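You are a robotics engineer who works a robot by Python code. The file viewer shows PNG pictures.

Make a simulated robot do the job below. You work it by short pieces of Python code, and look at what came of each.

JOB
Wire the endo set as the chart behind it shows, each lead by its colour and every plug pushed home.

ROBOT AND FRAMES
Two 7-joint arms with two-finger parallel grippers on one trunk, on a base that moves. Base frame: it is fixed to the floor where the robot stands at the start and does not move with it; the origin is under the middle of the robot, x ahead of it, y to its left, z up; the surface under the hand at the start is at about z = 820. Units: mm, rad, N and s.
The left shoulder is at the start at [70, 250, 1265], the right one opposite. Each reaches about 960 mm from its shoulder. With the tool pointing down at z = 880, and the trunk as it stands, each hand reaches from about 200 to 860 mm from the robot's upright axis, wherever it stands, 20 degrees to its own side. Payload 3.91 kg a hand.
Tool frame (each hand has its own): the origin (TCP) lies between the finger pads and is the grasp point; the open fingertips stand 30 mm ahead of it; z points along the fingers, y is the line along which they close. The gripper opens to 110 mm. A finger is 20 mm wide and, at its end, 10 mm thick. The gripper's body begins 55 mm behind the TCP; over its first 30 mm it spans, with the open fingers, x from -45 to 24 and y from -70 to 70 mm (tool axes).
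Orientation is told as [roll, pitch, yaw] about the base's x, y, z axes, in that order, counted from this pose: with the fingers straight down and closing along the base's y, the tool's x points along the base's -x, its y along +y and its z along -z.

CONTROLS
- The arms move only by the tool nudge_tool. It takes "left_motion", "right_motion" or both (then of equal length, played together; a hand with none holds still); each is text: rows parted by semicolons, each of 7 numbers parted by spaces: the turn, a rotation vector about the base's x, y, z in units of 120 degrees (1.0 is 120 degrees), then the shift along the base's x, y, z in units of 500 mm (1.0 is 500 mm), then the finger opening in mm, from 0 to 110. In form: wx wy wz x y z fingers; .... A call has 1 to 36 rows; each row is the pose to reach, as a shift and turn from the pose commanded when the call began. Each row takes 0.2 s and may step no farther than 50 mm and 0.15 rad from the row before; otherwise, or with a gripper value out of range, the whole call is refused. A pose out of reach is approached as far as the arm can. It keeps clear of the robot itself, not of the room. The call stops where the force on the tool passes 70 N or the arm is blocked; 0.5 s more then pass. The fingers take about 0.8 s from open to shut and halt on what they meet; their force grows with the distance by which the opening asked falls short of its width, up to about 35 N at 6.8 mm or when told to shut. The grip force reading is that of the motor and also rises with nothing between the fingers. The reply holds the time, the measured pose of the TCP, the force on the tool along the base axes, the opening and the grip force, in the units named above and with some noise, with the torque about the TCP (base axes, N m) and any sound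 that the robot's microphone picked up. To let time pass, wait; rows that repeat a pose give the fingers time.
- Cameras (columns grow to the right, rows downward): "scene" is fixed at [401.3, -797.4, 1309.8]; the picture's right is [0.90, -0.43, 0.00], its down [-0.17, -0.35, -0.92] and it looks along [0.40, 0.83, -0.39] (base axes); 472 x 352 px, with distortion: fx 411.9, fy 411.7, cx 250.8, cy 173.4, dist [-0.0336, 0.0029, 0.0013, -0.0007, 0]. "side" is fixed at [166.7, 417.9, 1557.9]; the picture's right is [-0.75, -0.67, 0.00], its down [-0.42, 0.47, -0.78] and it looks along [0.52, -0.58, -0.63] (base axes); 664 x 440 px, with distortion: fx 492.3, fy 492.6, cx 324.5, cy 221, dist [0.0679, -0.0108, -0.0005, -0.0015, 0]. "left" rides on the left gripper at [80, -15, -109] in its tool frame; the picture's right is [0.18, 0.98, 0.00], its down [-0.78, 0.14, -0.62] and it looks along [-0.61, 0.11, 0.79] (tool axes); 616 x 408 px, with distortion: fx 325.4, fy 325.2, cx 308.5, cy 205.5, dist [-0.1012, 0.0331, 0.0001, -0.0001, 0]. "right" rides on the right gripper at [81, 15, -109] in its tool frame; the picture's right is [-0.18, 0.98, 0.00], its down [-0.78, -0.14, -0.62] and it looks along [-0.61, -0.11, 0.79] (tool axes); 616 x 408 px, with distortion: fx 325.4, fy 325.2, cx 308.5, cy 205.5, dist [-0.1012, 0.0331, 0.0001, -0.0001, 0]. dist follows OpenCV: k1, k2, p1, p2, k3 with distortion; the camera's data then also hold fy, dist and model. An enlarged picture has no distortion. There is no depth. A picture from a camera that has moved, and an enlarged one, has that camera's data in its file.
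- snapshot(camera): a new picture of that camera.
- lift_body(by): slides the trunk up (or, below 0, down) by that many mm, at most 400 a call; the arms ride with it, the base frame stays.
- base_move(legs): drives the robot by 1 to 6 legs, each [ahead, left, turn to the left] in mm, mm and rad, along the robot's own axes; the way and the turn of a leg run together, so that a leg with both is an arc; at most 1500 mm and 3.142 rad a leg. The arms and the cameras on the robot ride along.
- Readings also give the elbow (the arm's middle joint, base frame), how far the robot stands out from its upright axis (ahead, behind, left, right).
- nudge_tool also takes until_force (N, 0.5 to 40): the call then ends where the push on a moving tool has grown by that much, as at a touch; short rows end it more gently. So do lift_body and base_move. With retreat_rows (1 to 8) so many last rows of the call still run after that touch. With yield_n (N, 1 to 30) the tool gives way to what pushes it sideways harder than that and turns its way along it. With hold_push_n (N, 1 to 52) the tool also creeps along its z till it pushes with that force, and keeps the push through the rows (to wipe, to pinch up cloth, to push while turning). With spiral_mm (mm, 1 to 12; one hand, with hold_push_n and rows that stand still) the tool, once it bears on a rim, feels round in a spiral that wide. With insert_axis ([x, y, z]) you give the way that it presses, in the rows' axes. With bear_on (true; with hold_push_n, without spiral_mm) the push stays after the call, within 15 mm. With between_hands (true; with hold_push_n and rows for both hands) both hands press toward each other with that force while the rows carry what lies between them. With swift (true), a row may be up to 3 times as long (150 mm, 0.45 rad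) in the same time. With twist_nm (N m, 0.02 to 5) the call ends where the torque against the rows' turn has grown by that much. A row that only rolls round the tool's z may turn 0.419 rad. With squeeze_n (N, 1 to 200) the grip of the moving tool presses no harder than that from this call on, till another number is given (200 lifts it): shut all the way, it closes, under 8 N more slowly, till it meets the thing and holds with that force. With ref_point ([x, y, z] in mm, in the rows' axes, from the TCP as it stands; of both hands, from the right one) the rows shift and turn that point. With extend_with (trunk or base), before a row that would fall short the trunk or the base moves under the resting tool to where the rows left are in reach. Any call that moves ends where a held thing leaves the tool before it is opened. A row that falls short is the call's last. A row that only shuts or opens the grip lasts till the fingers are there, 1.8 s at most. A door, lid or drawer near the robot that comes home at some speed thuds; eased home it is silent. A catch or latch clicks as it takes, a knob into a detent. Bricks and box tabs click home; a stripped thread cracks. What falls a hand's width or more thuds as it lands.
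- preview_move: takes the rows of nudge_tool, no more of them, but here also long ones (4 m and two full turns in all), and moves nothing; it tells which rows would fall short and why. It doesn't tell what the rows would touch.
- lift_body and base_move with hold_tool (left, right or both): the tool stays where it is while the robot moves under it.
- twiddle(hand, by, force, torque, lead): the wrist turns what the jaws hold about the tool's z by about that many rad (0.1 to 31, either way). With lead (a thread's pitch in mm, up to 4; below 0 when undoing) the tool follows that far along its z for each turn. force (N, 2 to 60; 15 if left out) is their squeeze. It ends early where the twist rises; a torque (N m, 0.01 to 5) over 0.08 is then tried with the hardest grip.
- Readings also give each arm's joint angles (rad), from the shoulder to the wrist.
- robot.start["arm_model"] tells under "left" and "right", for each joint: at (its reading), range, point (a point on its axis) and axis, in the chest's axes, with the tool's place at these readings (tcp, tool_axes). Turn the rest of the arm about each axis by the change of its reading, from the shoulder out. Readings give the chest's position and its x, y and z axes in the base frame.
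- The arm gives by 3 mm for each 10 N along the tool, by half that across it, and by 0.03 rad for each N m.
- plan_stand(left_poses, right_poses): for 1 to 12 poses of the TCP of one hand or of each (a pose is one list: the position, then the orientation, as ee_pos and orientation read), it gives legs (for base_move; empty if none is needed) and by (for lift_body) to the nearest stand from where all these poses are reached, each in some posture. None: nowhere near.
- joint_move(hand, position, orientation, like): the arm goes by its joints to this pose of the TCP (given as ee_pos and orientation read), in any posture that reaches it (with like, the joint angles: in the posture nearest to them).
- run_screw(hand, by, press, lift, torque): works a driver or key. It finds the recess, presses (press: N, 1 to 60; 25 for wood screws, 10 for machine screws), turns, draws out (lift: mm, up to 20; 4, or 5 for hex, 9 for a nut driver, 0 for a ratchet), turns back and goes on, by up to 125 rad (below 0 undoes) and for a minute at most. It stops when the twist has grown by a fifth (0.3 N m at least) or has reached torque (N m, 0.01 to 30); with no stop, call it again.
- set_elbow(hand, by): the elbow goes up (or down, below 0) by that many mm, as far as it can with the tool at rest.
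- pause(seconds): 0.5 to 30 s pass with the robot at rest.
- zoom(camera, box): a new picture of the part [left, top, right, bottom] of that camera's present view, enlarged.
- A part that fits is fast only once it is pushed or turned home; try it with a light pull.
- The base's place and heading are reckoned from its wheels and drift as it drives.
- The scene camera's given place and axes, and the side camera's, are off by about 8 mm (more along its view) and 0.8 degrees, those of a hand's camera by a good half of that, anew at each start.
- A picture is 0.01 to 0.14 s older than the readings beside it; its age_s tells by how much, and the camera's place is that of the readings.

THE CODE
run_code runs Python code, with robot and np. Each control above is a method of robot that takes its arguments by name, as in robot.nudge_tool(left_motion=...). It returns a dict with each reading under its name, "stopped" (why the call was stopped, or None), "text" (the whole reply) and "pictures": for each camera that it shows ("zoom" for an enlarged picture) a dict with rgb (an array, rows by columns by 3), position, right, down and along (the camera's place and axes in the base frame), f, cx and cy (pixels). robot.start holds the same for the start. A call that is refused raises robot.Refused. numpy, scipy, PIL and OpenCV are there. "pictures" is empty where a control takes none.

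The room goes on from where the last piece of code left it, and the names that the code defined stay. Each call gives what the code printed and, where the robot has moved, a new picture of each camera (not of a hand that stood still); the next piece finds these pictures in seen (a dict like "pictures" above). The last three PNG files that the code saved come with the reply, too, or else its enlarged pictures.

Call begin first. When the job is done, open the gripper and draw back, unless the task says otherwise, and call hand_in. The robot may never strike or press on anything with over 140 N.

Request:
begin()

```text
The code runs in /workdir/runs/start0.
time_s: 0.0
left_ee_pos: [588.7, 275.1, 1135.0]
left_orientation: [-0.001, 0.002, -0.001]
left_contact_force: [1.2, 0.1, 0.4]
left_torque: [-0.03, 0.0, 0.02]
left_gripper_width: 110.4
left_gripper_force: 0.1
left_joint angles: [1.449, 0.864, -1.243, 1.772, -1.606, 1.815, -2.251]
left_elbow: [344.6, 541.0, 1237.6]
right_ee_pos: [589.8, -262.0, 1145.8]
right_orientation: [0.0, 0.001, 0.0]
right_contact_force: [0.5, 0.5, 0.5]
right_torque: [-0.01, -0.02, 0.0]
right_gripper_width: 109.9
right_gripper_force: 0.0
right_joint angles: [1.255, 0.759, -0.941, 1.772, -1.731, 2.007, -2.239]
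right_elbow: [360.5, -512.7, 1183.1]
trunk travel left (down, up): [-700.0, 240.0]
robot x, y, heading: [0.0, -0.3, 0.002]
stands out: [646.0, 290.0, 624.0, 600.0]
chest position: [5.3, -0.1, 1264.1]
chest axes: [[1.0, 0.0, -0.0041], [0.0, 1.0, -0.0001], [0.0041, 0.0001, 1.0]]
at 0 s; pictures: scene, right, left, side
```

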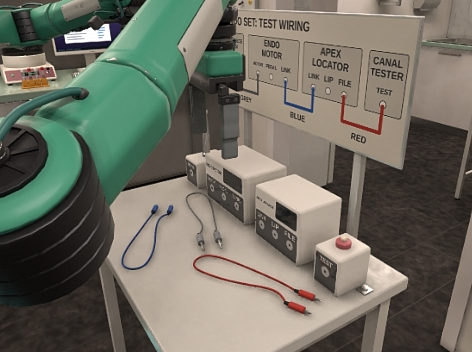

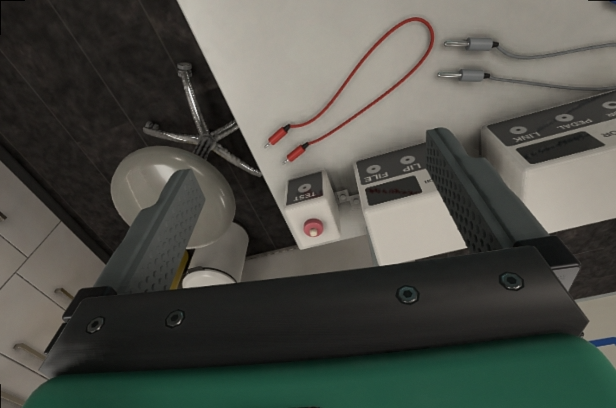

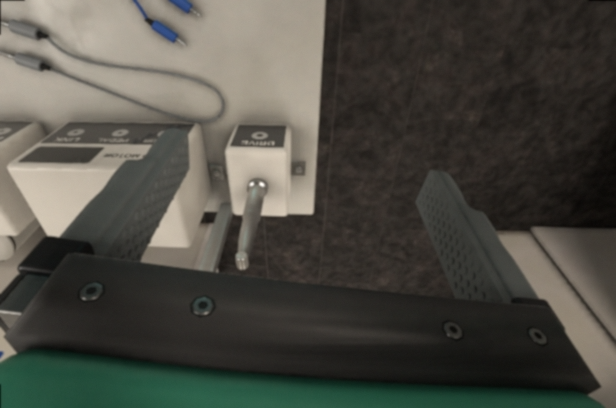

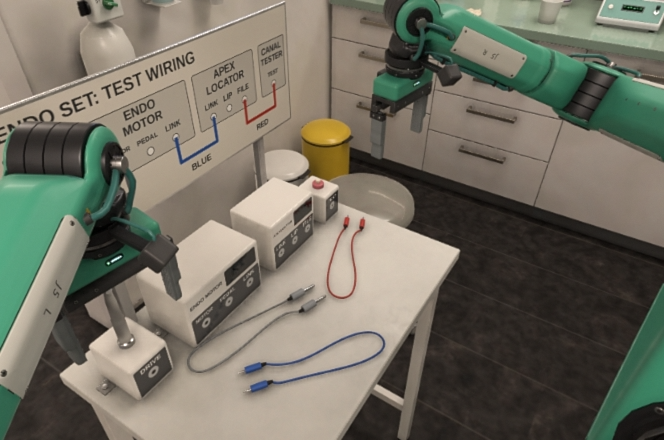

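```python
import numpy as np, cv2
from PIL import Image
print(robot.start.keys())
for k,v in robot.start['pictures'].items():
    print(k,{a:(b if a!='rgb' else b.shape) for a,b in v.items()})
print(robot.start['arm_model'])
def save(p,name): Image.fromarray(p['rgb'] if isinstance(p,dict) else p).save(name)
r=robot.zoom(camera='scene',box=[220,0,420,160]); save(r['pictures']['zoom'],'a.png')
r=robot.zoom(camera='scene',box=[170,130,400,320]); save(r['pictures']['zoom'],'b.png')
r=robot.zoom(camera='side',box=[80,170,400,410]); save(r['pictures']['zoom'],'c.png')
print({a:(b if a!='rgb' else b.shape) for a,b in r['pictures']['zoom'].items()})
```

```text
dict_keys(['stopped', 'text', 'time_s', 'left_ee_pos', 'left_orientation', 'left_contact_force', 'left_torque', 'left_gripper_width', 'left_gripper_force', 'left_joint angles', 'left_elbow', 'right_ee_pos', 'right_orientation', 'right_contact_force', 'right_torque', 'right_gripper_width', 'right_gripper_force', 'right_joint angles', 'right_elbow', 'trunk travel left (down, up)', 'robot x, y, heading', 'stands out', 'chest position', 'chest axes', 'pictures', 'arm_model'])
scene {'position': array([ 401.3, -797.4, 1309.8]), 'right': array([ 0.9022, -0.4312,  0.    ]), 'down': array([-0.1676, -0.3506, -0.9214]), 'along': array([ 0.3974,  0.8313, -0.3886]), 'f': 411.9, 'cx': 250.8, 'cy': 173.4, 'fy': 411.7, 'dist': array([-0.0336,  0.0029,  0.0013, -0.0007,  0.    ]), 'model': 'radial', 'age_s': 0.033, 'rgb': (352, 472, 3)}
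right {'position': array([ 507.7, -247.2, 1252.5]), 'right': array([1.776e-01, 9.841e-01, 4.000e-04]), 'down': array([ 0.7763, -0.1403,  0.6145]), 'along': array([ 0.6048, -0.1088, -0.7889]), 'f': 325.4, 'cx': 308.5, 'cy': 205.5, 'fy': 325.2, 'dist': array([-1.012e-01,  3.310e-02,  1.000e-04, -1.000e-04,  0.000e+00]), 'model': 'radial', 'age_s': 0.016, 'rgb': (408, 616, 3)}
left {'position': array([ 509.2,  263.6, 1245.3]), 'right': array([-1.782e-01,  9.840e-01, -7.000e-04]), 'down': array([0.7756, 0.1408, 0.6153]), 'along': array([ 0.6055,  0.1091, -0.7883]), 'f': 325.4, 'cx': 308.5, 'cy': 205.5, 'fy': 325.2, 'dist': array([-1.012e-01,  3.310e-02,  1.000e-04, -1.000e-04,  0.000e+00]), 'model': 'radial', 'age_s': 0.018, 'rgb': (408, 616, 3)}
side {'position': array([ 166.7,  417.9, 1557.9]), 'right': array([-0.746, -0.666,  0.   ]), 'down': array([-0.4174,  0.4675, -0.7792]), 'along': array([ 0.5189, -0.5813, -0.6267]), 'f': 492.3, 'cx': 324.5, 'cy': 221.0, 'fy': 492.6, 'dist': array([ 0.0679, -0.0108, -0.0005, -0.0015,  0.    ]), 'model': 'radial', 'age_s': 0.037, 'rgb': (440, 664, 3)}
{'left': {'at': [1.44845, 0.86429, -1.24233, 1.77151, -1.60553, 1.81479, -2.25165], 'range': [[-1.15192, 2.96706], [-0.40143, 2.56563], [-2.56563, 2.56563], [0.03491, 2.51327], [-2.86234, 2.86234], [-2.00713, 2.00713], [-3.00197, 3.00197]], 'point': [[64.8, 174.3, 0.6], [64.8, 249.9, 0.6], [142.2, 341.2, -8.5], [337.7, 541.8, -25.2], [425.5, 465.1, 3.3], [578.8, 275.4, 65.2], [579.2, 275.4, 10.2]], 'axis': [[0.0, -1.0, -0.0001], [0.1179, -0.0001, 0.993], [-0.6447, -0.7606, 0.0765], [0.132, -0.2093, -0.9689], [-0.6094, 0.7538, -0.2459], [0.7768, 0.6298, 0.0056], [-0.0071, -0.0001, 1.0]], 'slides': [False, False, False, False, False, False, False], 'tcp': [580.2, 275.4, -124.8], 'tool_axes':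 [[-1.0, -0.0004, -0.0071], [-0.0004, 1.0, 0.0001], [0.0071, 0.0001, -1.0]]}, 'right': {'at': [1.25559, 0.75957, -0.94108, 1.77151, -1.73224, 2.0073, -2.23873], 'range': [[-1.15192, 2.96706], [-0.40143, 2.56563], [-2.56563, 2.56563], [0.03491, 2.51327], [-2.86234, 2.86234], [-2.00713, 2.00713], [-3.00197, 3.00197]], 'point': [[64.8, -174.5, 0.6], [64.8, -250.1, 0.6], [147.6, -332.8, -26.1], [355.1, -513.8, -80.4], [437.6, -440.8, -32.7], [578.0, -261.7, 74.7], [578.4, -261.7, 19.7]], 'axis': [[0.0, -1.0, -0.0001], [-0.3061, 0.0001, -0.952], [0.6903, -0.6886, -0.222], [-0.1387, -0.4271, 0.8935], [0.5582, 0.7115, 0.4268], [-0.7851, 0.6193, -0.0057], [0.0073, 0.0, -1.0]], 'slides': [False, False, False, False, False, False, False], 'tcp': [579.4, -261.7, -115.3], 'tool_axes': [[-1.0, 0.0, -0.0073], [0.0, 1.0, 0.0], [0.0073, 0.0, -1.0]]}}
{'position': array([ 166.7,  417.9, 1557.9]), 'right': array([-0.746, -0.666,  0.   ]), 'down': array([-0.4174,  0.4675, -0.7792]), 'along': array([ 0.5189, -0.5813, -0.6267]), 'f': 911.8, 'cx': 484.3, 'cy': 94.1, 'age_s': 0.037, 'rgb': (441, 664, 3)}
at 0 s; pictures: a.png, b.png, c.png
```

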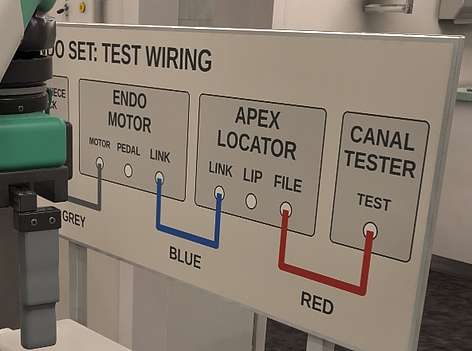

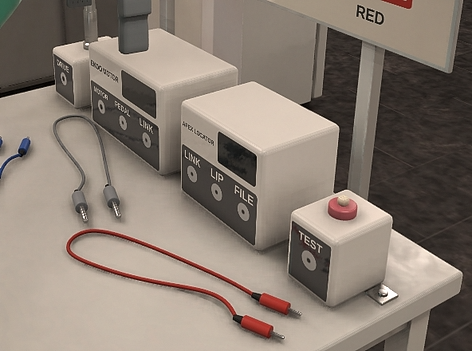

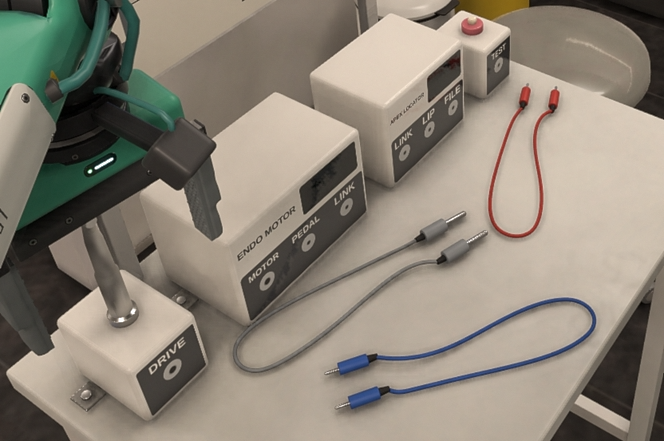

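```python
from scipy.spatial.transform import Rotation as Rot
np.set_printoptions(precision=2,suppress=True,linewidth=160)
def Kof(p): return np.array([[p['f'],0,p['cx']],[0,p.get('fy',p['f']),p['cy']],[0,0,1.]])
def Dof(p): return np.array(p.get('dist',np.zeros(5)),float)
def Rc(p): return np.array([p['right'],p['down'],p['along']],float)
def ray(p,uv):
    n=cv2.undistortPoints(np.array([[uv]],float),Kof(p),Dof(p))[0,0]
    d=Rc(p).T@np.array([n[0],n[1],1.]); return np.array(p['position'],float),d/np.linalg.norm(d)
def proj(p,X):
    X=np.atleast_2d(np.array(X,float)); c=(X-p['position'])@Rc(p).T
    return cv2.projectPoints(c,np.zeros(3),np.zeros(3),Kof(p),Dof(p))[0][:,0,:].squeeze()
def onz(p,uv,z):
    o,d=ray(p,uv); return o+d*(z-o[2])/d[2]
def tri(*obs):
    A=np.zeros((3,3));b=np.zeros(3);L=[]
    for p,uv in obs:
        o,d=ray(p,uv);M=np.eye(3)-np.outer(d,d);A+=M;b+=M@o;L.append((M,o))
    X=np.linalg.solve(A,b); return X,np.array([np.linalg.norm(M@(X-o)) for M,o in L])
zs=robot.zoom(camera='scene',box=[170,130,400,320])['pictures']['zoom']
zd=r['pictures']['zoom']
pts={'DRIVE':((63,78),(172,369)),'MOTOR':((102,113),(267,282)),'PEDAL':((123,123),(308,242)),'LINK1':((147,140),(346,207)),'LINK2':((193,174),(404,152)),'LIP':((217,192),(429,129)),'FILE':((244,212),(453,107)),'TEST':((308,261),(498,66)),
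'red1':((276,303),(525,95)),'red2':((257,326),(555,97)),'grey1':((110,197),(433,230)),'grey2':((81,201),(455,250))}
for k,(a,b) in pts.items(): print(k,*tri((zs,a),(zd,b)))
```

```text
DRIVE [705.71 243.81 855.44] [8.19 8.19]
MOTOR [725.61 121.69 846.07] [5.35 5.35]
PEDAL [732.97  63.3  853.13] [7.09 7.09]
LINK1 [742.01   3.5  852.87] [7.41 7.41]
LINK2 [757.35 -99.25 852.61] [6.57 6.57]
LIP [ 763.91 -147.19  852.52] [6.34 6.34]
FILE [ 770.84 -196.11  852.28] [6.26 6.26]
TEST [ 785.28 -296.84  850.41] [5.68 5.68]
red1 [ 745.09 -304.29  818.85] [5.48 5.48]
red2 [ 711.41 -324.93  820.17] [4.58 4.58]
grey1 [668.27 -54.34 820.65] [5.53 5.53]
grey2 [631.89 -49.27 821.09] [6.83 6.83]
at 0 s; pictures: 005_zoom.png
```

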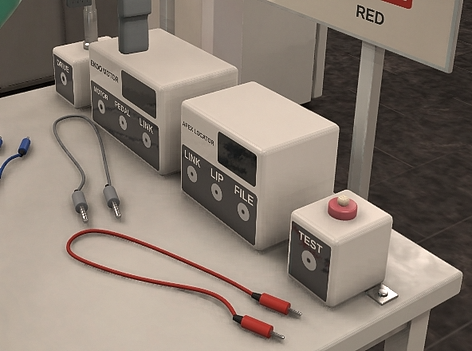

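```python
R0=np.diag([-1.,1,-1])
def Rof(o): return Rot.from_euler('xyz',o).as_matrix()@R0
def Rypr(yaw=0,tilt=0,roll=0): return Rof(np.radians([roll,-tilt,yaw]))
def oof(R): return Rot.from_matrix(R@R0).as_euler('xyz')
S={'last':robot.start}
CMD={h:[np.array(robot.start[h+'_ee_pos'],float),Rof(robot.start[h+'_orientation']),110.] for h in ('left','right')}
def pose(h,r=None):
    r=r or S['last']; return np.array(r[h+'_ee_pos'],float),Rof(r[h+'_orientation'])
def brief(r,h):
    print(h,'t',r['time_s'],'pos',np.array(r[h+'_ee_pos']),'ori',np.degrees(r[h+'_orientation']),'F',r[h+'_contact_force'],'T',r[h+'_torque'],'w',r[h+'_gripper_width'],'gf',r[h+'_gripper_force'],'stop',r['stopped'])
def mkrows(h,pos=None,R=None,g=None,step=30,astep=0.11,n=None,hold=0):
    p0,Rr,g0=CMD[h]
    pos=p0 if pos is None else np.array(pos,float); R=Rr if R is None else R; g=g0 if g is None else g
    rv=Rot.from_matrix(R@Rr.T).as_rotvec(); d=pos-p0
    if n is None: n=max(1,int(np.ceil(np.linalg.norm(d)/step)),int(np.ceil(np.linalg.norm(rv)/astep)))
    rows=[np.r_[rv*t/np.radians(120),d*t/500,g] for t in list(np.arange(1,n+1)/n)+[1]*hold]
    return rows,n,[pos,R,g]
def txt(rows): return '; '.join(' '.join('%.6f'%v for v in r) for r in rows)
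def go(h,pos=None,R=None,g=None,step=30,astep=0.11,n=None,hold=0,quiet=False,**kw):
    rows,n,new=mkrows(h,pos,R,g,step,astep,n,hold)
    r=robot.nudge_tool(**{h+'_motion':txt(rows)},**kw); S['last']=r
    CMD[h]=new
    p,Rm=pose(h)
    if r['stopped'] or np.linalg.norm(p-new[0])>4 or kw.get('hold_push_n') or kw.get('yield_n'):
        CMD[h]=[p,Rm if (kw.get('yield_n') or np.linalg.norm(Rot.from_matrix(Rm@new[1].T).as_rotvec())>0.03) else new[1],new[2]]
        print('NOTE:',r['text'][:900])
    if not quiet: brief(r,h)
    return r
def prev(h,pos=None,R=None,g=None,n=4):
    rows,n,new=mkrows(h,pos,R,g,n=n)
    r=robot.preview_move(**{h+'_motion':txt(rows)}); print(r['text']); return r
prev('left',[520,200,1000],Rypr(0,20))
prev('right',[560,-220,1000],Rypr(0,20))
```

```text
every row is in reach
every row is in reach
at 0 s; pictures: scene, side
```

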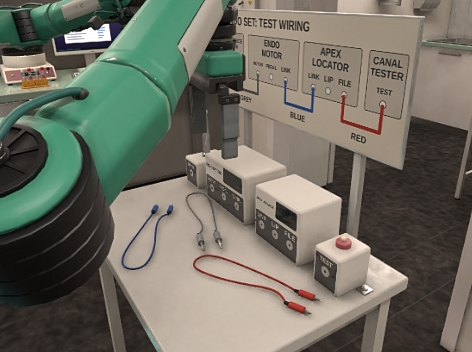

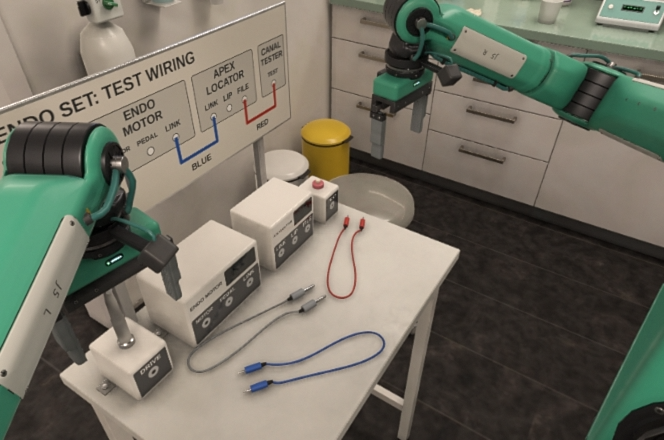

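```python
V=[]
def snap(h,keep=True):
    r=robot.snapshot(camera=h); p=dict(r['pictures'][h]); 
    rr=r if h+'_ee_pos' in r else S['last']
    p['hand']=h; p['tcp'],p['R']=pose(h,rr)
    if keep: V.append(p)
    return p
go('left',[540,190,1000],Rypr(0,20))
go('right',[590,-220,1000],Rypr(0,20))
r=robot.snapshot(camera='left'); print(r.keys()); print(r['text'])
for h in ('left','right'):
    p=snap(h); print(h,(p['position']-p['tcp'])@p['R'], Rc(p)@p['R'])
```

```text
left t 2.4 pos [ 540.9  189.4 1000.3] ori [  0.   -20.05  -0.06] F [-0.5, 0.1, 0.3] T [0.02, 0.0, -0.01] w 110.4 gf 0.0 stop None
right t 4.6 pos [ 589.6 -220.4  996.3] ori [  0.11 -19.88  -0.17] F [0.7, -0.2, 0.3] T [-0.03, 0.03, 0.0] w 109.9 gf 0.0 stop None
dict_keys(['stopped', 'text', 'taken', 'pictures'])
taken
left [  80.81  -12.81 -108.7 ] [[ 0.18  0.98 -0.  ]
 [-0.77  0.14 -0.62]
 [-0.61  0.11  0.79]]
right [  80.3    14.18 -110.04] [[-0.18  0.98  0.  ]
 [-0.78 -0.14 -0.62]
 [-0.61 -0.11  0.79]]
at 5 s; pictures: scene, right, left, side
```

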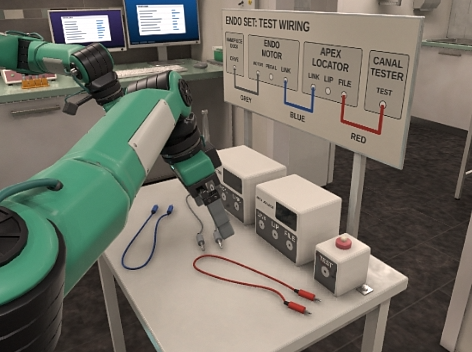

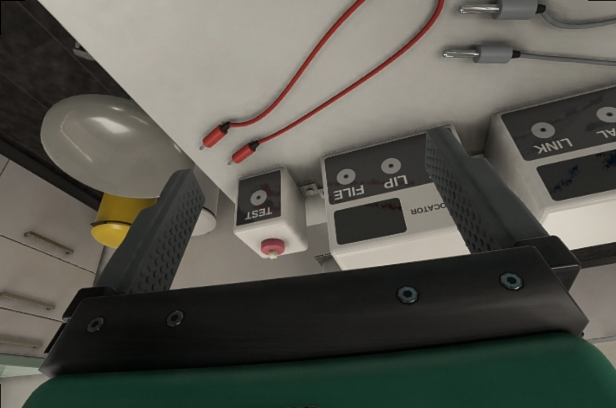

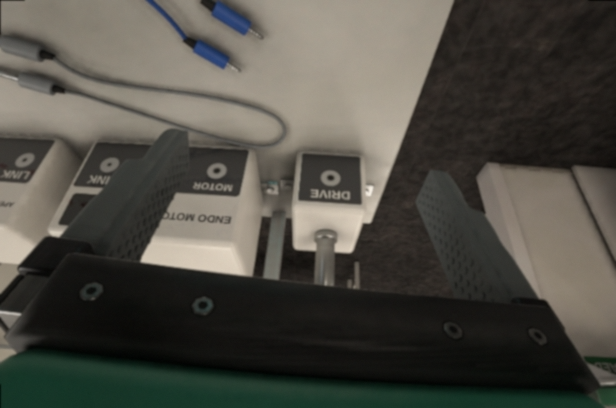

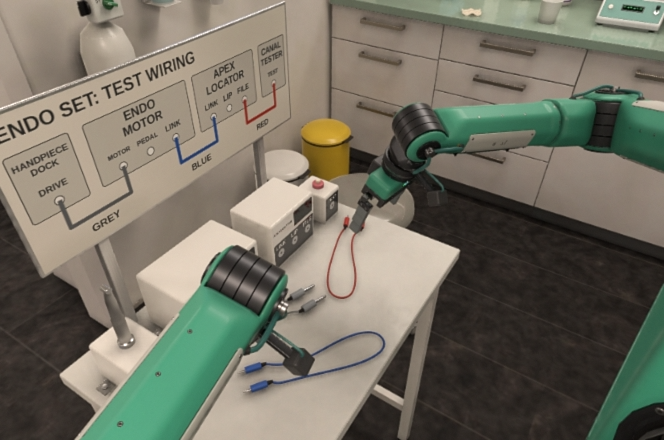

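```python
for i in range(4):
    r=robot.pause(seconds=0.5); S['last']=r
    p=snap('right',False); print(p['tcp'],np.degrees(r['right_orientation']),p['position'],p['along']*100,(p['position']-p['tcp'])@p['R'])
def zoomuv(h,uv,w=100):
    W,H=(616,408) if h in('left','right') else ((472,352) if h=='scene' else (664,440))
    hh=w*H/W; l=np.clip(uv[0]-w/2,0,W-w); t=np.clip(uv[1]-hh/2,0,H-hh)
    p=dict(robot.zoom(camera=h,box=[int(l),int(t),int(l+w),int(t+hh)])['pictures']['zoom']); p['hand']=h
    if h in CMD: p['tcp'],p['R']=pose(h)
    return p
a=zoomuv('right',(245,170),150); save(a,'a.png')
b=zoomuv('right',(490,45),130); save(b,'b.png')
c=zoomuv('left',(230,45),130); save(c,'c.png')
print({k:v for k,v in a.items() if k!='rgb'})
```

```text
[ 589.6 -220.4  996.3] [  0.11 -19.88  -0.17] [ 476.8 -206.1 1072.5] [ 83.74 -11.1  -53.52] [  80.2    14.18 -110.01]
[ 589.6 -220.4  996.3] [  0.11 -19.88  -0.17] [ 476.7 -206.1 1072.5] [ 83.74 -11.1  -53.52] [  80.3    14.18 -110.04]
[ 589.6 -220.4  996.2] [  0.11 -19.88  -0.17] [ 476.7 -206.1 1072.5] [ 83.73 -11.09 -53.52] [  80.26   14.18 -110.13]
[ 589.6 -220.4  996.3] [  0.11 -19.88  -0.17] [ 476.7 -206.1 1072.5] [ 83.73 -11.09 -53.52] [  80.3    14.18 -110.04]
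{'position': array([ 476.7, -206.1, 1072.5]), 'right': array([0.17, 0.98, 0.06]), 'down': array([ 0.52, -0.14,  0.84]), 'along': array([ 0.84, -0.11, -0.54]), 'f': 1305.7, 'cx': 569.5, 'cy': 353.5, 'age_s': 0.025, 'hand': 'right', 'tcp': array([ 589.6, -220.4,  996.3]), 'R': array([[-0.94,  0.  ,  0.34],
       [ 0.  ,  1.  ,  0.  ],
       [-0.34,  0.  , -0.94]])}
at 7 s; pictures: scene, side, a.png, b.png, c.png
```

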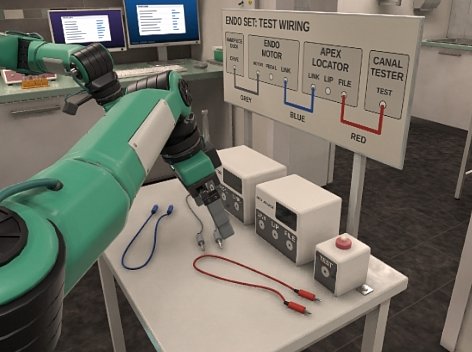

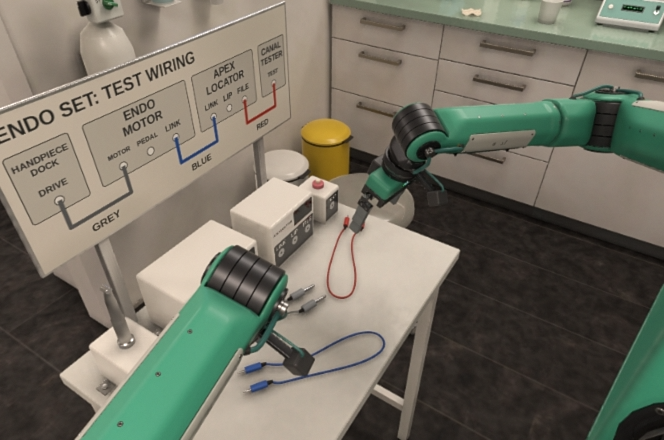

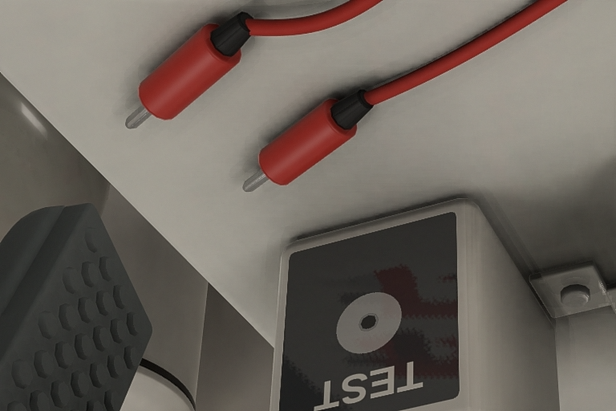

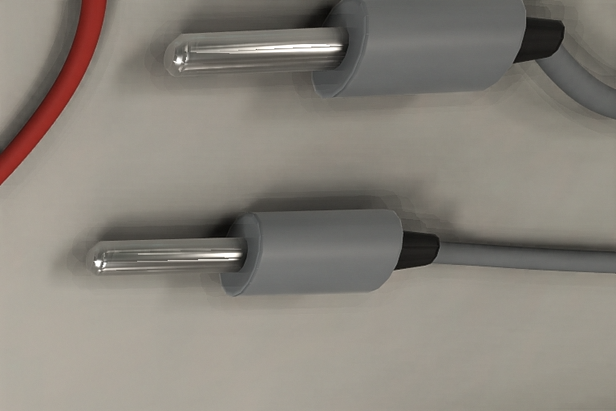

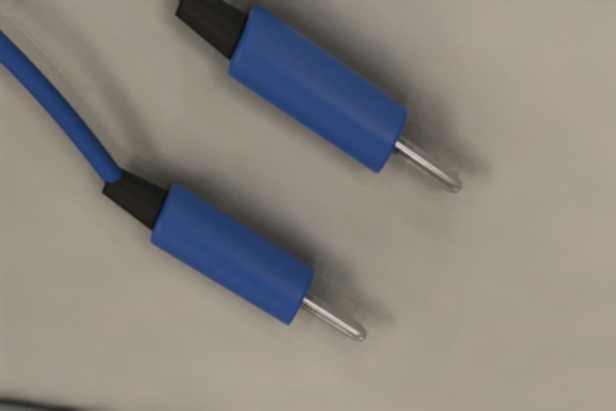

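```python
YAW=8.3
def axes(yaw):
    a=np.radians(yaw); return np.array([np.cos(a),np.sin(a),0]),np.array([-np.sin(a),np.cos(a),0]),np.array([0,0,1.])
SK={k:tri((zs,a),(zd,b))[0] for k,(a,b) in pts.items() if k.isupper()}
def rectify(p,C,e1,e2,half=20,res=0.1,half2=None):
    half2=half2 or half
    s=np.arange(-half,half+1e-6,res); t=np.arange(-half2,half2+1e-6,res); A,B=np.meshgrid(s,t)
    X=C+A[...,None]*e1+B[...,None]*e2
    c=(X-p['position'])@Rc(p).T; x=c[...,0]/c[...,2]; y=c[...,1]/c[...,2]
    D=Dof(p); r2=x*x+y*y; k=1+D[0]*r2+D[1]*r2*r2
    xd=x*k+2*D[2]*x*y+D[3]*(r2+2*x*x); yd=y*k+D[2]*(r2+2*y*y)+2*D[3]*x*y
    u=p['f']*xd+p['cx']; v=p.get('fy',p['f'])*yd+p['cy']
    return cv2.remap(p['rgb'],u.astype('f4'),v.astype('f4'),cv2.INTER_LINEAR)
def ring(p,C,half=24,res=0.1):
    n,l,u=axes(YAW); im=rectify(p,C,-l,-u,half,res); g=cv2.GaussianBlur(im[...,1].astype('f4'),(0,0),2)
    best=None
    lo=np.percentile(g,25)
    for f in (0.5,):
        # ring template match
        N=g.shape[0]; rr=np.hypot(*np.meshgrid(np.arange(-100,101),np.arange(-100,101)))*res
        T=((rr>3.5)&(rr<7)).astype('f4')
        m=cv2.matchTemplate(g,T,cv2.TM_CCOEFF_NORMED); _,sc,_,loc=cv2.minMaxLoc(m); c=np.array(loc,float)+100
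    for it in range(3):
        P=[]
        for a in np.linspace(0,2*np.pi,72,endpoint=False):
            rs=np.arange(50,110,0.5); d=np.array([np.cos(a),np.sin(a)])
            pr=cv2.remap(g,(c[0]+rs*d[0]).astype('f4')[None],(c[1]+rs*d[1]).astype('f4')[None],cv2.INTER_LINEAR)[0]
            gr=np.gradient(cv2.GaussianBlur(pr[None],(0,0),3)[0]); P.append(c+rs[np.argmin(gr)]*d)
        P=np.array(P); w=np.ones(len(P),bool)
        for k in range(4):
            sol=np.linalg.lstsq(np.c_[2*P[w],np.ones(w.sum())],(P[w]**2).sum(1),rcond=None)[0]; c=sol[:2]; rad=np.sqrt(sol[2]+c@c)
            e=np.abs(np.linalg.norm(P-c,axis=1)-rad); w=e<max(2.5*np.median(e),1.5)
    X=C-l*(c[0]*res-half)-u*(c[1]*res-half)
    im=im.copy(); cv2.circle(im,(int(c[0]),int(c[1])),int(rad),(0,255,0),1)
    return proj(p,X),X,sc,rad*res,np.median(e)*res,im
def camnow(h): return snap(h,False)
OBS=[]
def look(h,names,w=104):
    p=camnow(h); ims=[]
    print(' rel',(p['position']-p['tcp'])@p['R'],np.degrees(Rot.from_matrix(Rc(p)@p['R']).as_euler('xyz')))
    for k in names:
        uv=proj(p,SK[k])
        if not(20<uv[0]<596 and 20<uv[1]<250): continue
        z=zoomuv(h,uv,w)
        for a in ('position','right','down','along'): z[a]=p[a]
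        uv2,X,sc,rad,e,im=ring(z,SK[k])
        ok=sc>0.6 and e<0.25
        print('  ',k,X,'sc %.2f rad %.2f e %.2f'%(sc,rad,e),ok)
        if ok: OBS.append((h,k,z,uv2))
        ims.append(cv2.resize(im,(200,200)))
    return ims
ims=look('right',['TEST','FILE','LIP','LINK1'])+look('left',['DRIVE','MOTOR','LINK1','LINK2'])
save(np.hstack(ims),'a.png')
```

```text
rel [  80.3    14.18 -110.04] [  -7.94   37.28 -102.9 ]
   TEST [ 786.7  -306.57  853.15] sc 0.38 rad 10.58 e 0.02 False
   FILE [ 771.5  -200.63  853.16] sc 0.36 rad 10.59 e 0.01 False
   LIP [ 764.42 -150.65  853.04] sc 0.35 rad 10.60 e 0.01 False
   LINK1 [741.7    5.62 853.25] sc 0.34 rad 10.58 e 0.02 False
 rel [  80.72  -12.81 -108.67] [  8.14  37.28 -76.83]
   DRIVE [705.67 244.08 849.69] sc 0.22 rad 8.21 e 1.11 False
   MOTOR [726.17 117.89 848.04] sc 0.22 rad 8.10 e 1.16 False
   LINK1 [741.45   7.37 854.15] sc 0.40 rad 7.04 e 0.68 False
   LINK2 [756.51 -93.54 845.72] sc 0.36 rad 7.61 e 1.24 False
at 7 s; pictures: a.png
```

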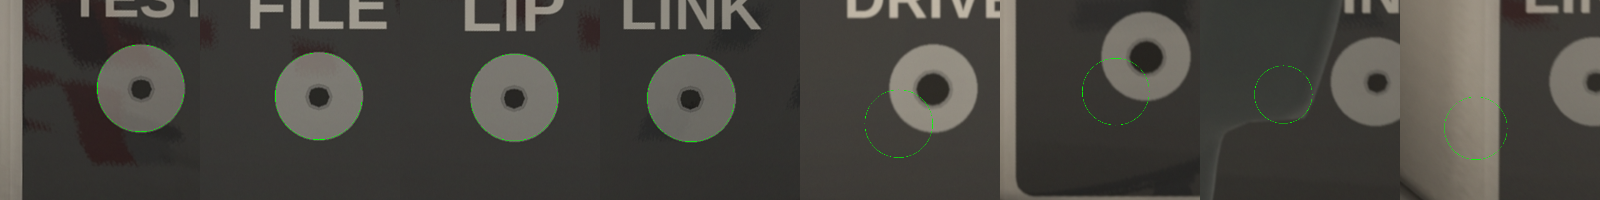

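```python
def ring(p,C,half=32,res=0.1):
    n,l,u=axes(YAW); im=rectify(p,C,-l,-u,half,res); g=cv2.GaussianBlur(im[...,1].astype('f4'),(0,0),2)
    rr=np.hypot(*np.meshgrid(np.arange(-135,136),np.arange(-135,136)))*res
    T=((rr>3.2)&(rr<10.5)).astype('f4')
    m=cv2.matchTemplate(g,T,cv2.TM_CCOEFF_NORMED); _,sc,_,loc=cv2.minMaxLoc(m); c=np.array(loc,float)+135
    for it in range(3):
        P=[]
        for a in np.linspace(0,2*np.pi,72,endpoint=False):
            rs=np.arange(80,130,0.25); d=np.array([np.cos(a),np.sin(a)])
            pr=cv2.remap(g,(c[0]+rs*d[0]).astype('f4')[None],(c[1]+rs*d[1]).astype('f4')[None],cv2.INTER_LINEAR)[0]
            gr=np.gradient(cv2.GaussianBlur(pr[None],(0,0),6)[0]); P.append(c+rs[np.argmin(gr)]*d)
        P=np.array(P); w=np.ones(len(P),bool)
        for k in range(4):
            sol=np.linalg.lstsq(np.c_[2*P[w],np.ones(w.sum())],(P[w]**2).sum(1),rcond=None)[0]; c=sol[:2]; rad=np.sqrt(sol[2]+c@c)
            e=np.abs(np.linalg.norm(P-c,axis=1)-rad); w=e<max(2.5*np.median(e),1.5)
    X=C-l*(c[0]*res-half)-u*(c[1]*res-half)
    im=im.copy(); cv2.circle(im,(int(c[0]),int(c[1])),int(rad),(0,255,0),2)
    return proj(p,X),X,sc,rad*res,np.median(e)*res,im
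OBS=[]
def look(h,names,w=104):
    p=camnow(h); ims=[]
    print(' rel',(p['position']-p['tcp'])@p['R'],np.degrees(Rot.from_matrix(Rc(p)@p['R']).as_euler('xyz')))
    for k in names:
        uv=proj(p,SK[k])
        if not(20<uv[0]<596 and 20<uv[1]<255): continue
        z=zoomuv(h,uv,w)
        for a in ('position','right','down','along'): z[a]=p[a]
        uv2,X,sc,rad,e,im=ring(z,SK[k])
        ok=sc>0.8 and e<0.2
        print('  ',k,X,'sc %.2f rad %.2f e %.2f'%(sc,rad,e),ok)
        if ok: OBS.append((h,k,z,uv2,rad))
        ims.append(cv2.resize(im,(160,160)))
    return ims
ALL=list(SK)
ims=look('right',ALL)+look('left',ALL)
for pos,R in [([660,-240,930],Rypr(8,25)),([640,-150,950],Rypr(-25,25)),([660,-260,960],Rypr(30,20)),([690,-200,1020],Rypr(8,0))]:
    go('right',pos,R); ims+=look('right',ALL)
def sheet(ims,n=8):
    ims=list(ims)+[np.zeros_like(ims[0])]*((-len(ims))%n)
    return np.vstack([np.hstack(ims[i:i+n]) for i in range(0,len(ims),n)])
save(sheet(ims),'a.png')
```

```text
rel [  80.3    14.18 -110.04] [  -7.94   37.28 -102.9 ]
   LINK1 [741.72   5.53 853.3 ] sc 0.96 rad 10.65 e 0.03 True
   LINK2 [ 757.65 -101.36  832.69] sc 0.38 rad 10.99 e 1.12 False
   LIP [ 764.42 -150.67  853.06] sc 0.96 rad 10.61 e 0.01 True
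   FILE [ 771.5  -200.63  853.18] sc 0.96 rad 10.60 e 0.01 True
   TEST [ 786.7  -306.56  853.16] sc 0.94 rad 10.60 e 0.00 True
 rel [  80.72  -12.81 -108.67] [  8.14  37.28 -76.83]
   DRIVE [706.87 235.85 858.23] sc 0.92 rad 10.59 e 0.01 True
   MOTOR [727.21 110.74 856.57] sc 0.91 rad 10.69 e 0.02 True
   PEDAL [734.92  49.95 861.73] sc 0.34 rad 11.51 e 0.62 False
   LINK1 [744.64 -14.5  857.27] sc 0.95 rad 10.72 e 0.05 True
   LINK2 [755.87 -89.14 834.98] sc 0.42 rad 11.17 e 0.92 False
right t 8.0 pos [ 657.4 -241.   930.4] ori [  0.23 -25.1    7.91] F [0.0, -0.1, 0.1] T [-0.05, 0.03, -0.01] w 109.9 gf 0.0 stop None
 rel [  79.9    15.43 -107.92] [  -7.94   37.2  -102.98]
   LINK2 [757.34 -99.23 855.08] sc 0.47 rad 10.98 e 0.98 False
   LIP [ 764.1  -148.49  855.83] sc 0.95 rad 10.70 e 0.02 True
   FILE [ 771.25 -198.93  855.87] sc 0.96 rad 10.69 e 0.02 True
   TEST [ 786.59 -305.78  855.81] sc 0.93 rad 10.69 e 0.01 True
right t 9.7 pos [ 638.2 -148.2  948.7] ori [  0.11 -24.98 -25.21] F [-0.2, 0.1, -0.2] T [-0.01, 0.01, 0.0] w 109.9 gf 0.0 stop None
 rel [  81.5    12.31 -108.88] [  -7.91   37.21 -102.92]
   LINK2 [ 758.54 -107.45  850.81] sc 0.76 rad 10.89 e 0.03 False
   LIP [ 765.6  -158.76  850.97] sc 0.93 rad 10.86 e 0.01 True
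   FILE [ 772.83 -209.79  850.99] sc 0.92 rad 10.85 e 0.00 True
   TEST [ 788.39 -318.16  850.96] sc 0.53 rad 10.85 e 0.02 False
right t 12.5 pos [ 658.3 -260.6  959.4] ori [  0.23 -19.82  29.91] F [0.7, -0.3, -1.0] T [0.03, 0.03, 0.03] w 109.9 gf 0.1 stop None
 rel [  80.99   15.59 -108.44] [  -7.85   37.54 -102.89]
   MOTOR [722.67 141.9  852.51] sc 0.63 rad 10.79 e 0.01 False
   PEDAL [731.04  76.52 853.34] sc 0.95 rad 10.69 e 0.02 True
   LINK1 [744.84 -15.88 852.52] sc 0.36 rad 10.77 e 1.04 False
   LINK2 [756.5  -93.46 852.68] sc 0.95 rad 10.74 e 0.02 True
   LIP [ 763.53 -144.55  852.96] sc 0.95 rad 10.72 e 0.00 True
   FILE [ 770.69 -195.09  853.  ] sc 0.96 rad 10.71 e 0.01 True
   TEST [ 786.07 -302.25  853.16] sc 0.91 rad 10.68 e 0.02 True
right t 14.1 pos [ 687.8 -200.1 1019.2] ori [ 0.   -0.11  7.79] F [0.4, 0.1, 0.0] T [-0.01, -0.01, 0.01] w 109.9 gf 0.1 stop None
 rel [  80.77   15.22 -109.36] [  -7.77   37.36 -102.72]
   PEDAL [731.42  73.93 845.76] sc 0.92 rad 10.81 e 0.03 True
   LINK1 [741.    10.44 845.09] sc 0.92 rad 10.90 e 0.03 True
   LINK2 [757.18 -98.1  844.26] sc 0.93 rad 10.89 e 0.01 True
   LIP [ 764.27 -149.65  844.88] sc 0.94 rad 10.86 e 0.01 True
   FILE [ 771.52 -200.82  845.16] sc 0.94 rad 10.85 e 0.02 True
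   TEST [ 787.08 -309.15  845.29] sc 0.92 rad 10.82 e 0.02 True
at 14 s; pictures: scene, right, side, a.png
```

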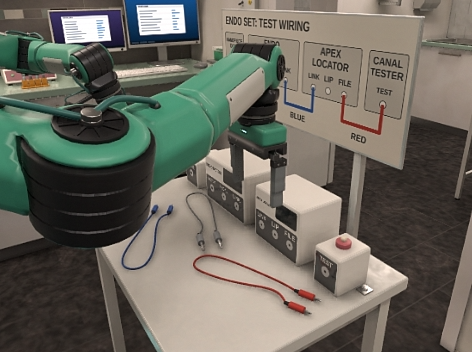

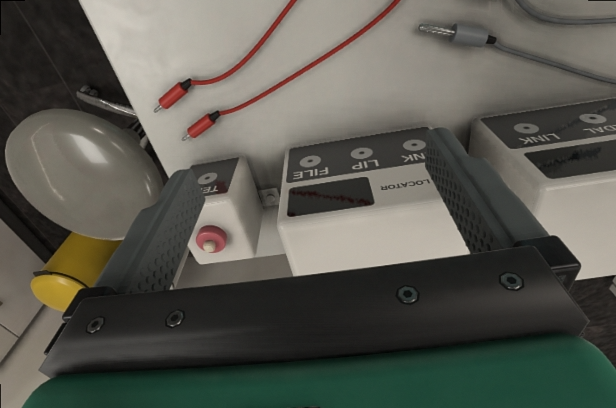

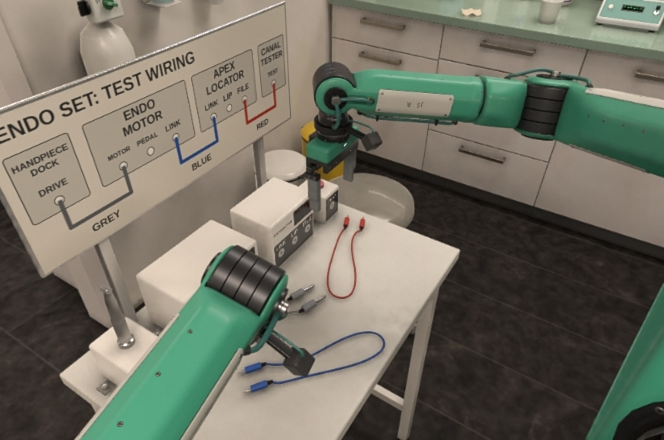

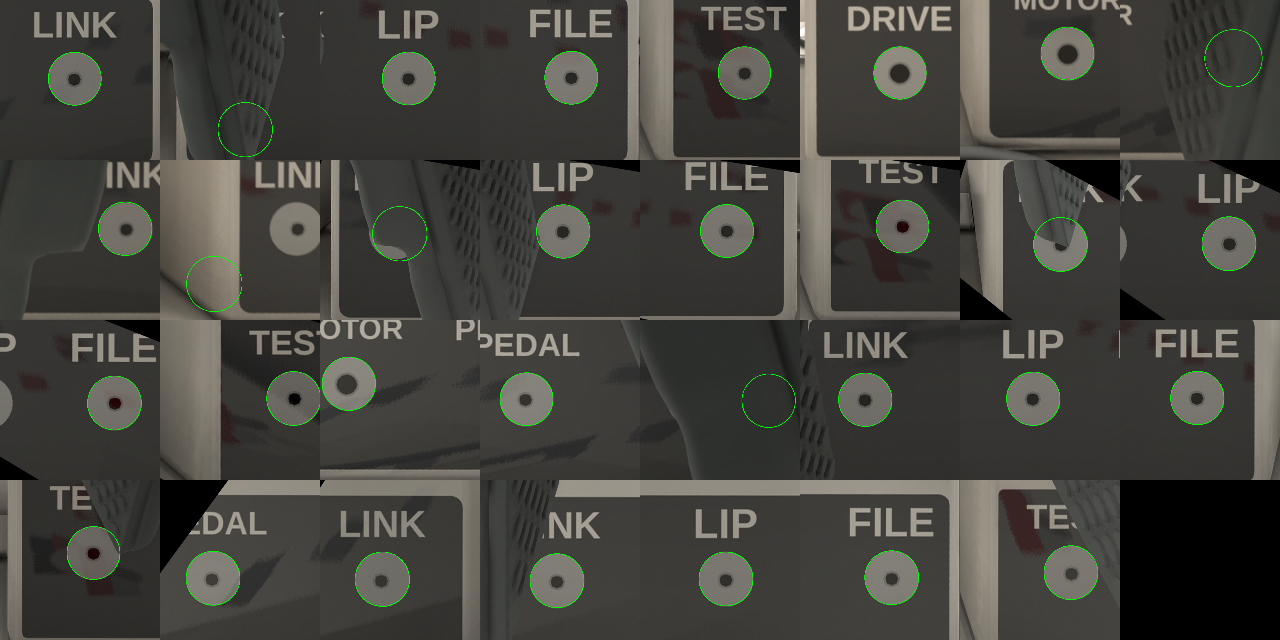

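```python
from scipy.optimize import least_squares
def corr(p,x):
    q=dict(p); R=Rc(p); q['position']=np.array(p['position'],float)+R.T@x[:3]
    R2=Rot.from_rotvec(x[3:6]).as_matrix()@R; q['right'],q['down'],q['along']=R2; return q
def viatcp(p,ref):
    q=dict(p); t=(ref['position']-ref['tcp'])@ref['R']; Rr=Rc(ref)@ref['R']
    q['position']=p['tcp']+p['R']@t; q['right'],q['down'],q['along']=Rr@p['R'].T; return q
def BA(obs,mode=0,pr=True):
    names=sorted({o[1] for o in obs}); hs=sorted({o[0] for o in obs})
    ref={h:[o[2] for o in obs if o[0]==h][0] for h in hs}
    def f(x):
        res=[]
        for h,k,z,uv,rad in obs:
            i=hs.index(h); q=corr(viatcp(z,ref[h]) if mode else z,x[6*i:6*i+6]*[1,1,1,.001,.001,.001])
            X=x[6*len(hs)+3*names.index(k):][:3]
            res+=list((proj(q,X)-uv)/z['f']*np.linalg.norm(X-q['position']))
        return np.r_[res,x[:6*len(hs)]*0.02]
    x0=np.r_[np.zeros(6*len(hs)),np.concatenate([SK[k] for k in names])]
    s=least_squares(f,x0); x=s.x
    C={h:x[6*i:6*i+6]*[1,1,1,.001,.001,.001] for i,h in enumerate(hs)}
    P={k:x[6*len(hs)+3*i:][:3] for i,k in enumerate(names)}
    if pr:
        print('mode',mode,'rms',np.sqrt(np.mean(s.fun[:2*len(obs)]**2)),x[:6*len(hs)])
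        for k in P: print('  ',k,P[k])
    return C,P
o=[x for x in OBS if x[0]=='right']
BA(o,0);BA(o,1);
```

```text
mode 0 rms 0.36739969701876435 [ 2.19 -7.73  2.13  3.74 -0.32  7.52]
   FILE [ 757.98 -198.42  855.33]
   LINK1 [727.92  -0.69 855.13]
   LINK2 [ 744.3  -101.49  853.82]
   LIP [ 750.61 -150.59  855.26]
   PEDAL [719.91  62.25 852.78]
   TEST [ 773.85 -300.27  855.58]
mode 1 rms 0.24742977182604725 [  2.4  -10.87   9.82  20.17   7.85   2.6 ]
   FILE [ 761.47 -202.03  856.62]
   LINK1 [734.36  -7.65 854.45]
   LINK2 [ 747.82 -108.21  856.45]
   LIP [ 754.97 -154.92  856.1 ]
   PEDAL [724.86  48.5  856.64]
   TEST [ 775.01 -301.94  857.79]
at 14 s; pictures: none, as the robot has not moved
```

```python
C0,P0=BA(o,0,False)
for k in P0: SK[k]=P0[k]
SK['MOTOR']=P0['PEDAL']+(P0['PEDAL']-P0['LINK1']); SK['DRIVE']=np.array([695,235,855.])
def look(h,names=ALL,w=104,verbose=False):
    S['last']=robot.pause(seconds=0.5)
    p=camnow(h); ims=[]; got=[]
    for k in names:
        uv=proj(p,SK[k])
        if not(20<uv[0]<596 and 20<uv[1]<250) or (SK[k]-p['position'])@p['along']<50: continue
        z=zoomuv(h,uv,w)
        for a in ('position','right','down','along'): z[a]=p[a]
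        z['cmd']=(CMD[h][0].copy(),CMD[h][1].copy()); z['t']=S['last']['time_s']; z['q']=S['last'][h+'_joint angles']
        uv2,X,sc,rad,e,im=ring(z,SK[k]); z['plane']=SK[k].copy()
        ok=sc>0.8 and e<0.2
        if verbose: print('  ',k,X,'sc %.2f rad %.2f e %.2f'%(sc,rad,e),ok)
        if ok: OBS.append((h,k,z,uv2,rad)); got.append(k)
        ims.append(cv2.resize(im,(160,160)))
    print(' rel',(p['position']-p['tcp'])@p['R'],np.degrees(Rot.from_matrix(Rc(p)@p['R']).as_euler('xyz')),got)
    return ims
OBS0=OBS; OBS=[]
go('left',[480,330,1050],Rypr(0,20))
for pos,R in [([690,-200,1000],Rypr(8,10)),([650,-170,930],Rypr(8,35)),([640,-190,960],Rypr(8,25,25)),([640,-190,960],Rypr(8,25,-25)),([650,-120,960],Rypr(-40,20)),([640,-40,940],Rypr(8,25)),([630,-100,960],Rypr(35,20)),([620,60,960],Rypr(8,20)),([620,70,940],Rypr(-25,25)),([540,-80,980],Rypr(8,30))]:
    go('right',pos,R); look('right')
o=[x for x in OBS if x[0]=='right']
BA(o,0);BA(o,1);
```

```text
left t 16.3 pos [ 480.4  330.9 1049.1] ori [  0.   -20.05   0.06] F [-0.4, 0.2, 0.4] T [0.0, 0.0, 0.0] w 110.4 gf 0.0 stop None
right t 17.8 pos [ 688.5 -201.  1000. ] ori [  0.11 -10.08   7.96] F [-0.3, 0.0, 0.4] T [-0.02, -0.02, -0.02] w 109.9 gf 0.0 stop None
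 rel [  81.46   15.93 -108.92] [  -7.96   37.21 -102.82] ['LINK1', 'LINK2', 'LIP', 'FILE', 'TEST']
right t 19.6 pos [ 647.2 -168.9  930.7] ori [ -0.23 -35.24   7.91] F [0.3, 0.6, -0.1] T [-0.01, 0.0, -0.01] w 109.9 gf 0.0 stop None
 rel [  81.89   11.96 -108.09] [  -7.66   37.2  -102.85] ['LINK1', 'LINK2', 'LIP', 'FILE', 'TEST']
right t 21.5 pos [ 637.6 -189.4  959.9] ori [ 25.04 -24.92   7.79] F [0.3, -0.2, 0.5] T [0.0, 0.0, -0.04] w 109.9 gf 0.0 stop None
 rel [  81.06   14.18 -107.25] [  -7.9    37.42 -102.79] ['DRIVE', 'MOTOR', 'PEDAL', 'LINK1', 'LINK2', 'LIP', 'FILE', 'TEST']
right t 24.1 pos [ 636.8 -190.9  959.7] ori [-25.04 -24.98   8.14] F [-0.1, 0.1, 0.0] T [0.0, 0.02, -0.01] w 109.9 gf 0.0 stop None
 rel [  79.16   14.9  -109.4 ] [  -7.69   37.3  -102.78] ['LIP', 'FILE', 'TEST']
right t 26.5 pos [ 646.7 -119.4  959.4] ori [ -0.17 -19.82 -40.11] F [0.7, -0.4, -0.4] T [0.01, -0.02, -0.03] w 109.9 gf 0.0 stop None
 rel [  79.88   13.35 -108.55] [  -7.83   37.39 -102.96] ['LINK2', 'LIP', 'FILE', 'TEST']
right t 29.1 pos [637.5 -40.  939.9] ori [  0.17 -25.1    7.91] F [0.3, -0.3, 0.0] T [-0.02, -0.01, 0.01] w 109.9 gf 0.1 stop None
 rel [  82.     15.57 -107.17] [  -7.9    37.23 -102.99] ['MOTOR', 'LINK1', 'LINK2', 'FILE', 'TEST']
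right t 31.0 pos [627.9 -98.6 957.4] ori [ -0.06 -20.05  34.89] F [-0.4, 0.9, 0.1] T [0.0, 0.01, -0.04] w 109.9 gf 0.1 stop None
 rel [  81.46   15.   -109.7 ] [  -8.11   37.23 -103.1 ] ['PEDAL', 'LINK1', 'LINK2', 'FILE']
right t 33.1 pos [617.4  61.  958.1] ori [  0.11 -19.94   7.73] F [0.4, 0.5, 0.1] T [0.01, 0.02, -0.02] w 109.9 gf 0.0 stop None
 rel [  81.8    13.08 -109.06] [  -8.06   37.39 -103.09] ['DRIVE', 'MOTOR', 'PEDAL', 'LINK1', 'LINK2', 'LIP', 'FILE']
right t 35.2 pos [616.1  70.8 939.8] ori [  0.11 -25.15 -25.04] F [-0.1, -0.7, -0.7] T [0.0, -0.02, 0.03] w 109.9 gf 0.1 stop None
 rel [  80.46   14.21 -108.35] [  -7.77   37.26 -102.78] ['PEDAL', 'LINK1', 'LINK2', 'LIP', 'FILE']
NOTE: time_s: 37.3
left_ee_pos: [478.4, 331.6, 1050.5]
left_orientation: [0.0, -0.35, 0.001]
left_contact_force: [0.8, -0.6, 0.5]
left_torque: [0.01, 0.02, -0.01]
left_gripper_width: 110.4
left_gripper_force: 0.0
left_joint angles: [1.216, 1.292, -1.285, 2.304, -1.977, 1.405, -2.121]
left_elbow: [190.7, 628.3, 1224.8]
right_ee_pos: [535.9, -80.1, 980.4]
right_orientation: [0.001, -0.519, 0.14]
right_contact_force: [0.2, -0.8, 0.5]
right_torque: [-0.01, 0.05, 0.0]
right_gripper_width: 109.9
right_gripper_force: 0.0
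right_joint angles: [1.21, 0.602, -1.51, 2.098, -2.412, 1.478, -1.78]
right_elbow: [387.6, -461.2, 1144.2]
right joints allow a turn about the tool's z of: [5.411, -1.92]
trunk travel left (down, up): [-700.0, 240.0]
robot x, y, heading: [0.0, -0.3, 0.002]
stands out: [569.0, 290.0, 705.0, 528.0]
chest position: [4.6, 1.9, 1263.7]
chest axes: [[1.0, 0.0002, -0.003], [-0.0002, 1.0, -0
right t 37.3 pos [535.9 -80.1 980.4] ori [  0.06 -29.74   8.02] F [0.2, -0.8, 0.5] T [-0.01, 0.05, 0.0] w 109.9 gf 0.0 stop None
 rel [  80.16   15.01 -109.6 ] [  -7.98   37.37 -103.04] ['DRIVE', 'MOTOR', 'LINK1', 'LINK2', 'LIP', 'TEST']
mode 0 rms 0.8015887038711365 [ 2.75 -0.77  4.42 -4.77  8.18  3.76]
   DRIVE [699.25 233.22 856.94]
   FILE [ 759.86 -201.12  859.65]
   LINK1 [731.98  -5.05 858.54]
   LINK2 [ 746.32 -106.06  859.14]
   LIP [ 752.81 -153.78  859.62]
   MOTOR [715.77 114.17 857.65]
   PEDAL [724.12  54.28 858.46]
   TEST [ 775.22 -302.51  859.03]
mode 1 rms 0.7677301261779298 [-0.04 -2.26  2.58  5.36  2.48 -1.08]
   DRIVE [698.12 235.08 858.5 ]
   FILE [ 760.24 -201.5   860.  ]
   LINK1 [731.66  -4.48 859.77]
   LINK2 [ 746.35 -105.71  859.78]
   LIP [ 753.31 -153.73  859.47]
   MOTOR [715.26 115.16 859.06]
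   PEDAL [723.38  55.26 859.81]
   TEST [ 774.98 -303.62  859.86]
at 38 s; pictures: scene, right, left, side, 168_zoom.png, 169_zoom.png, 170_zoom.png
```

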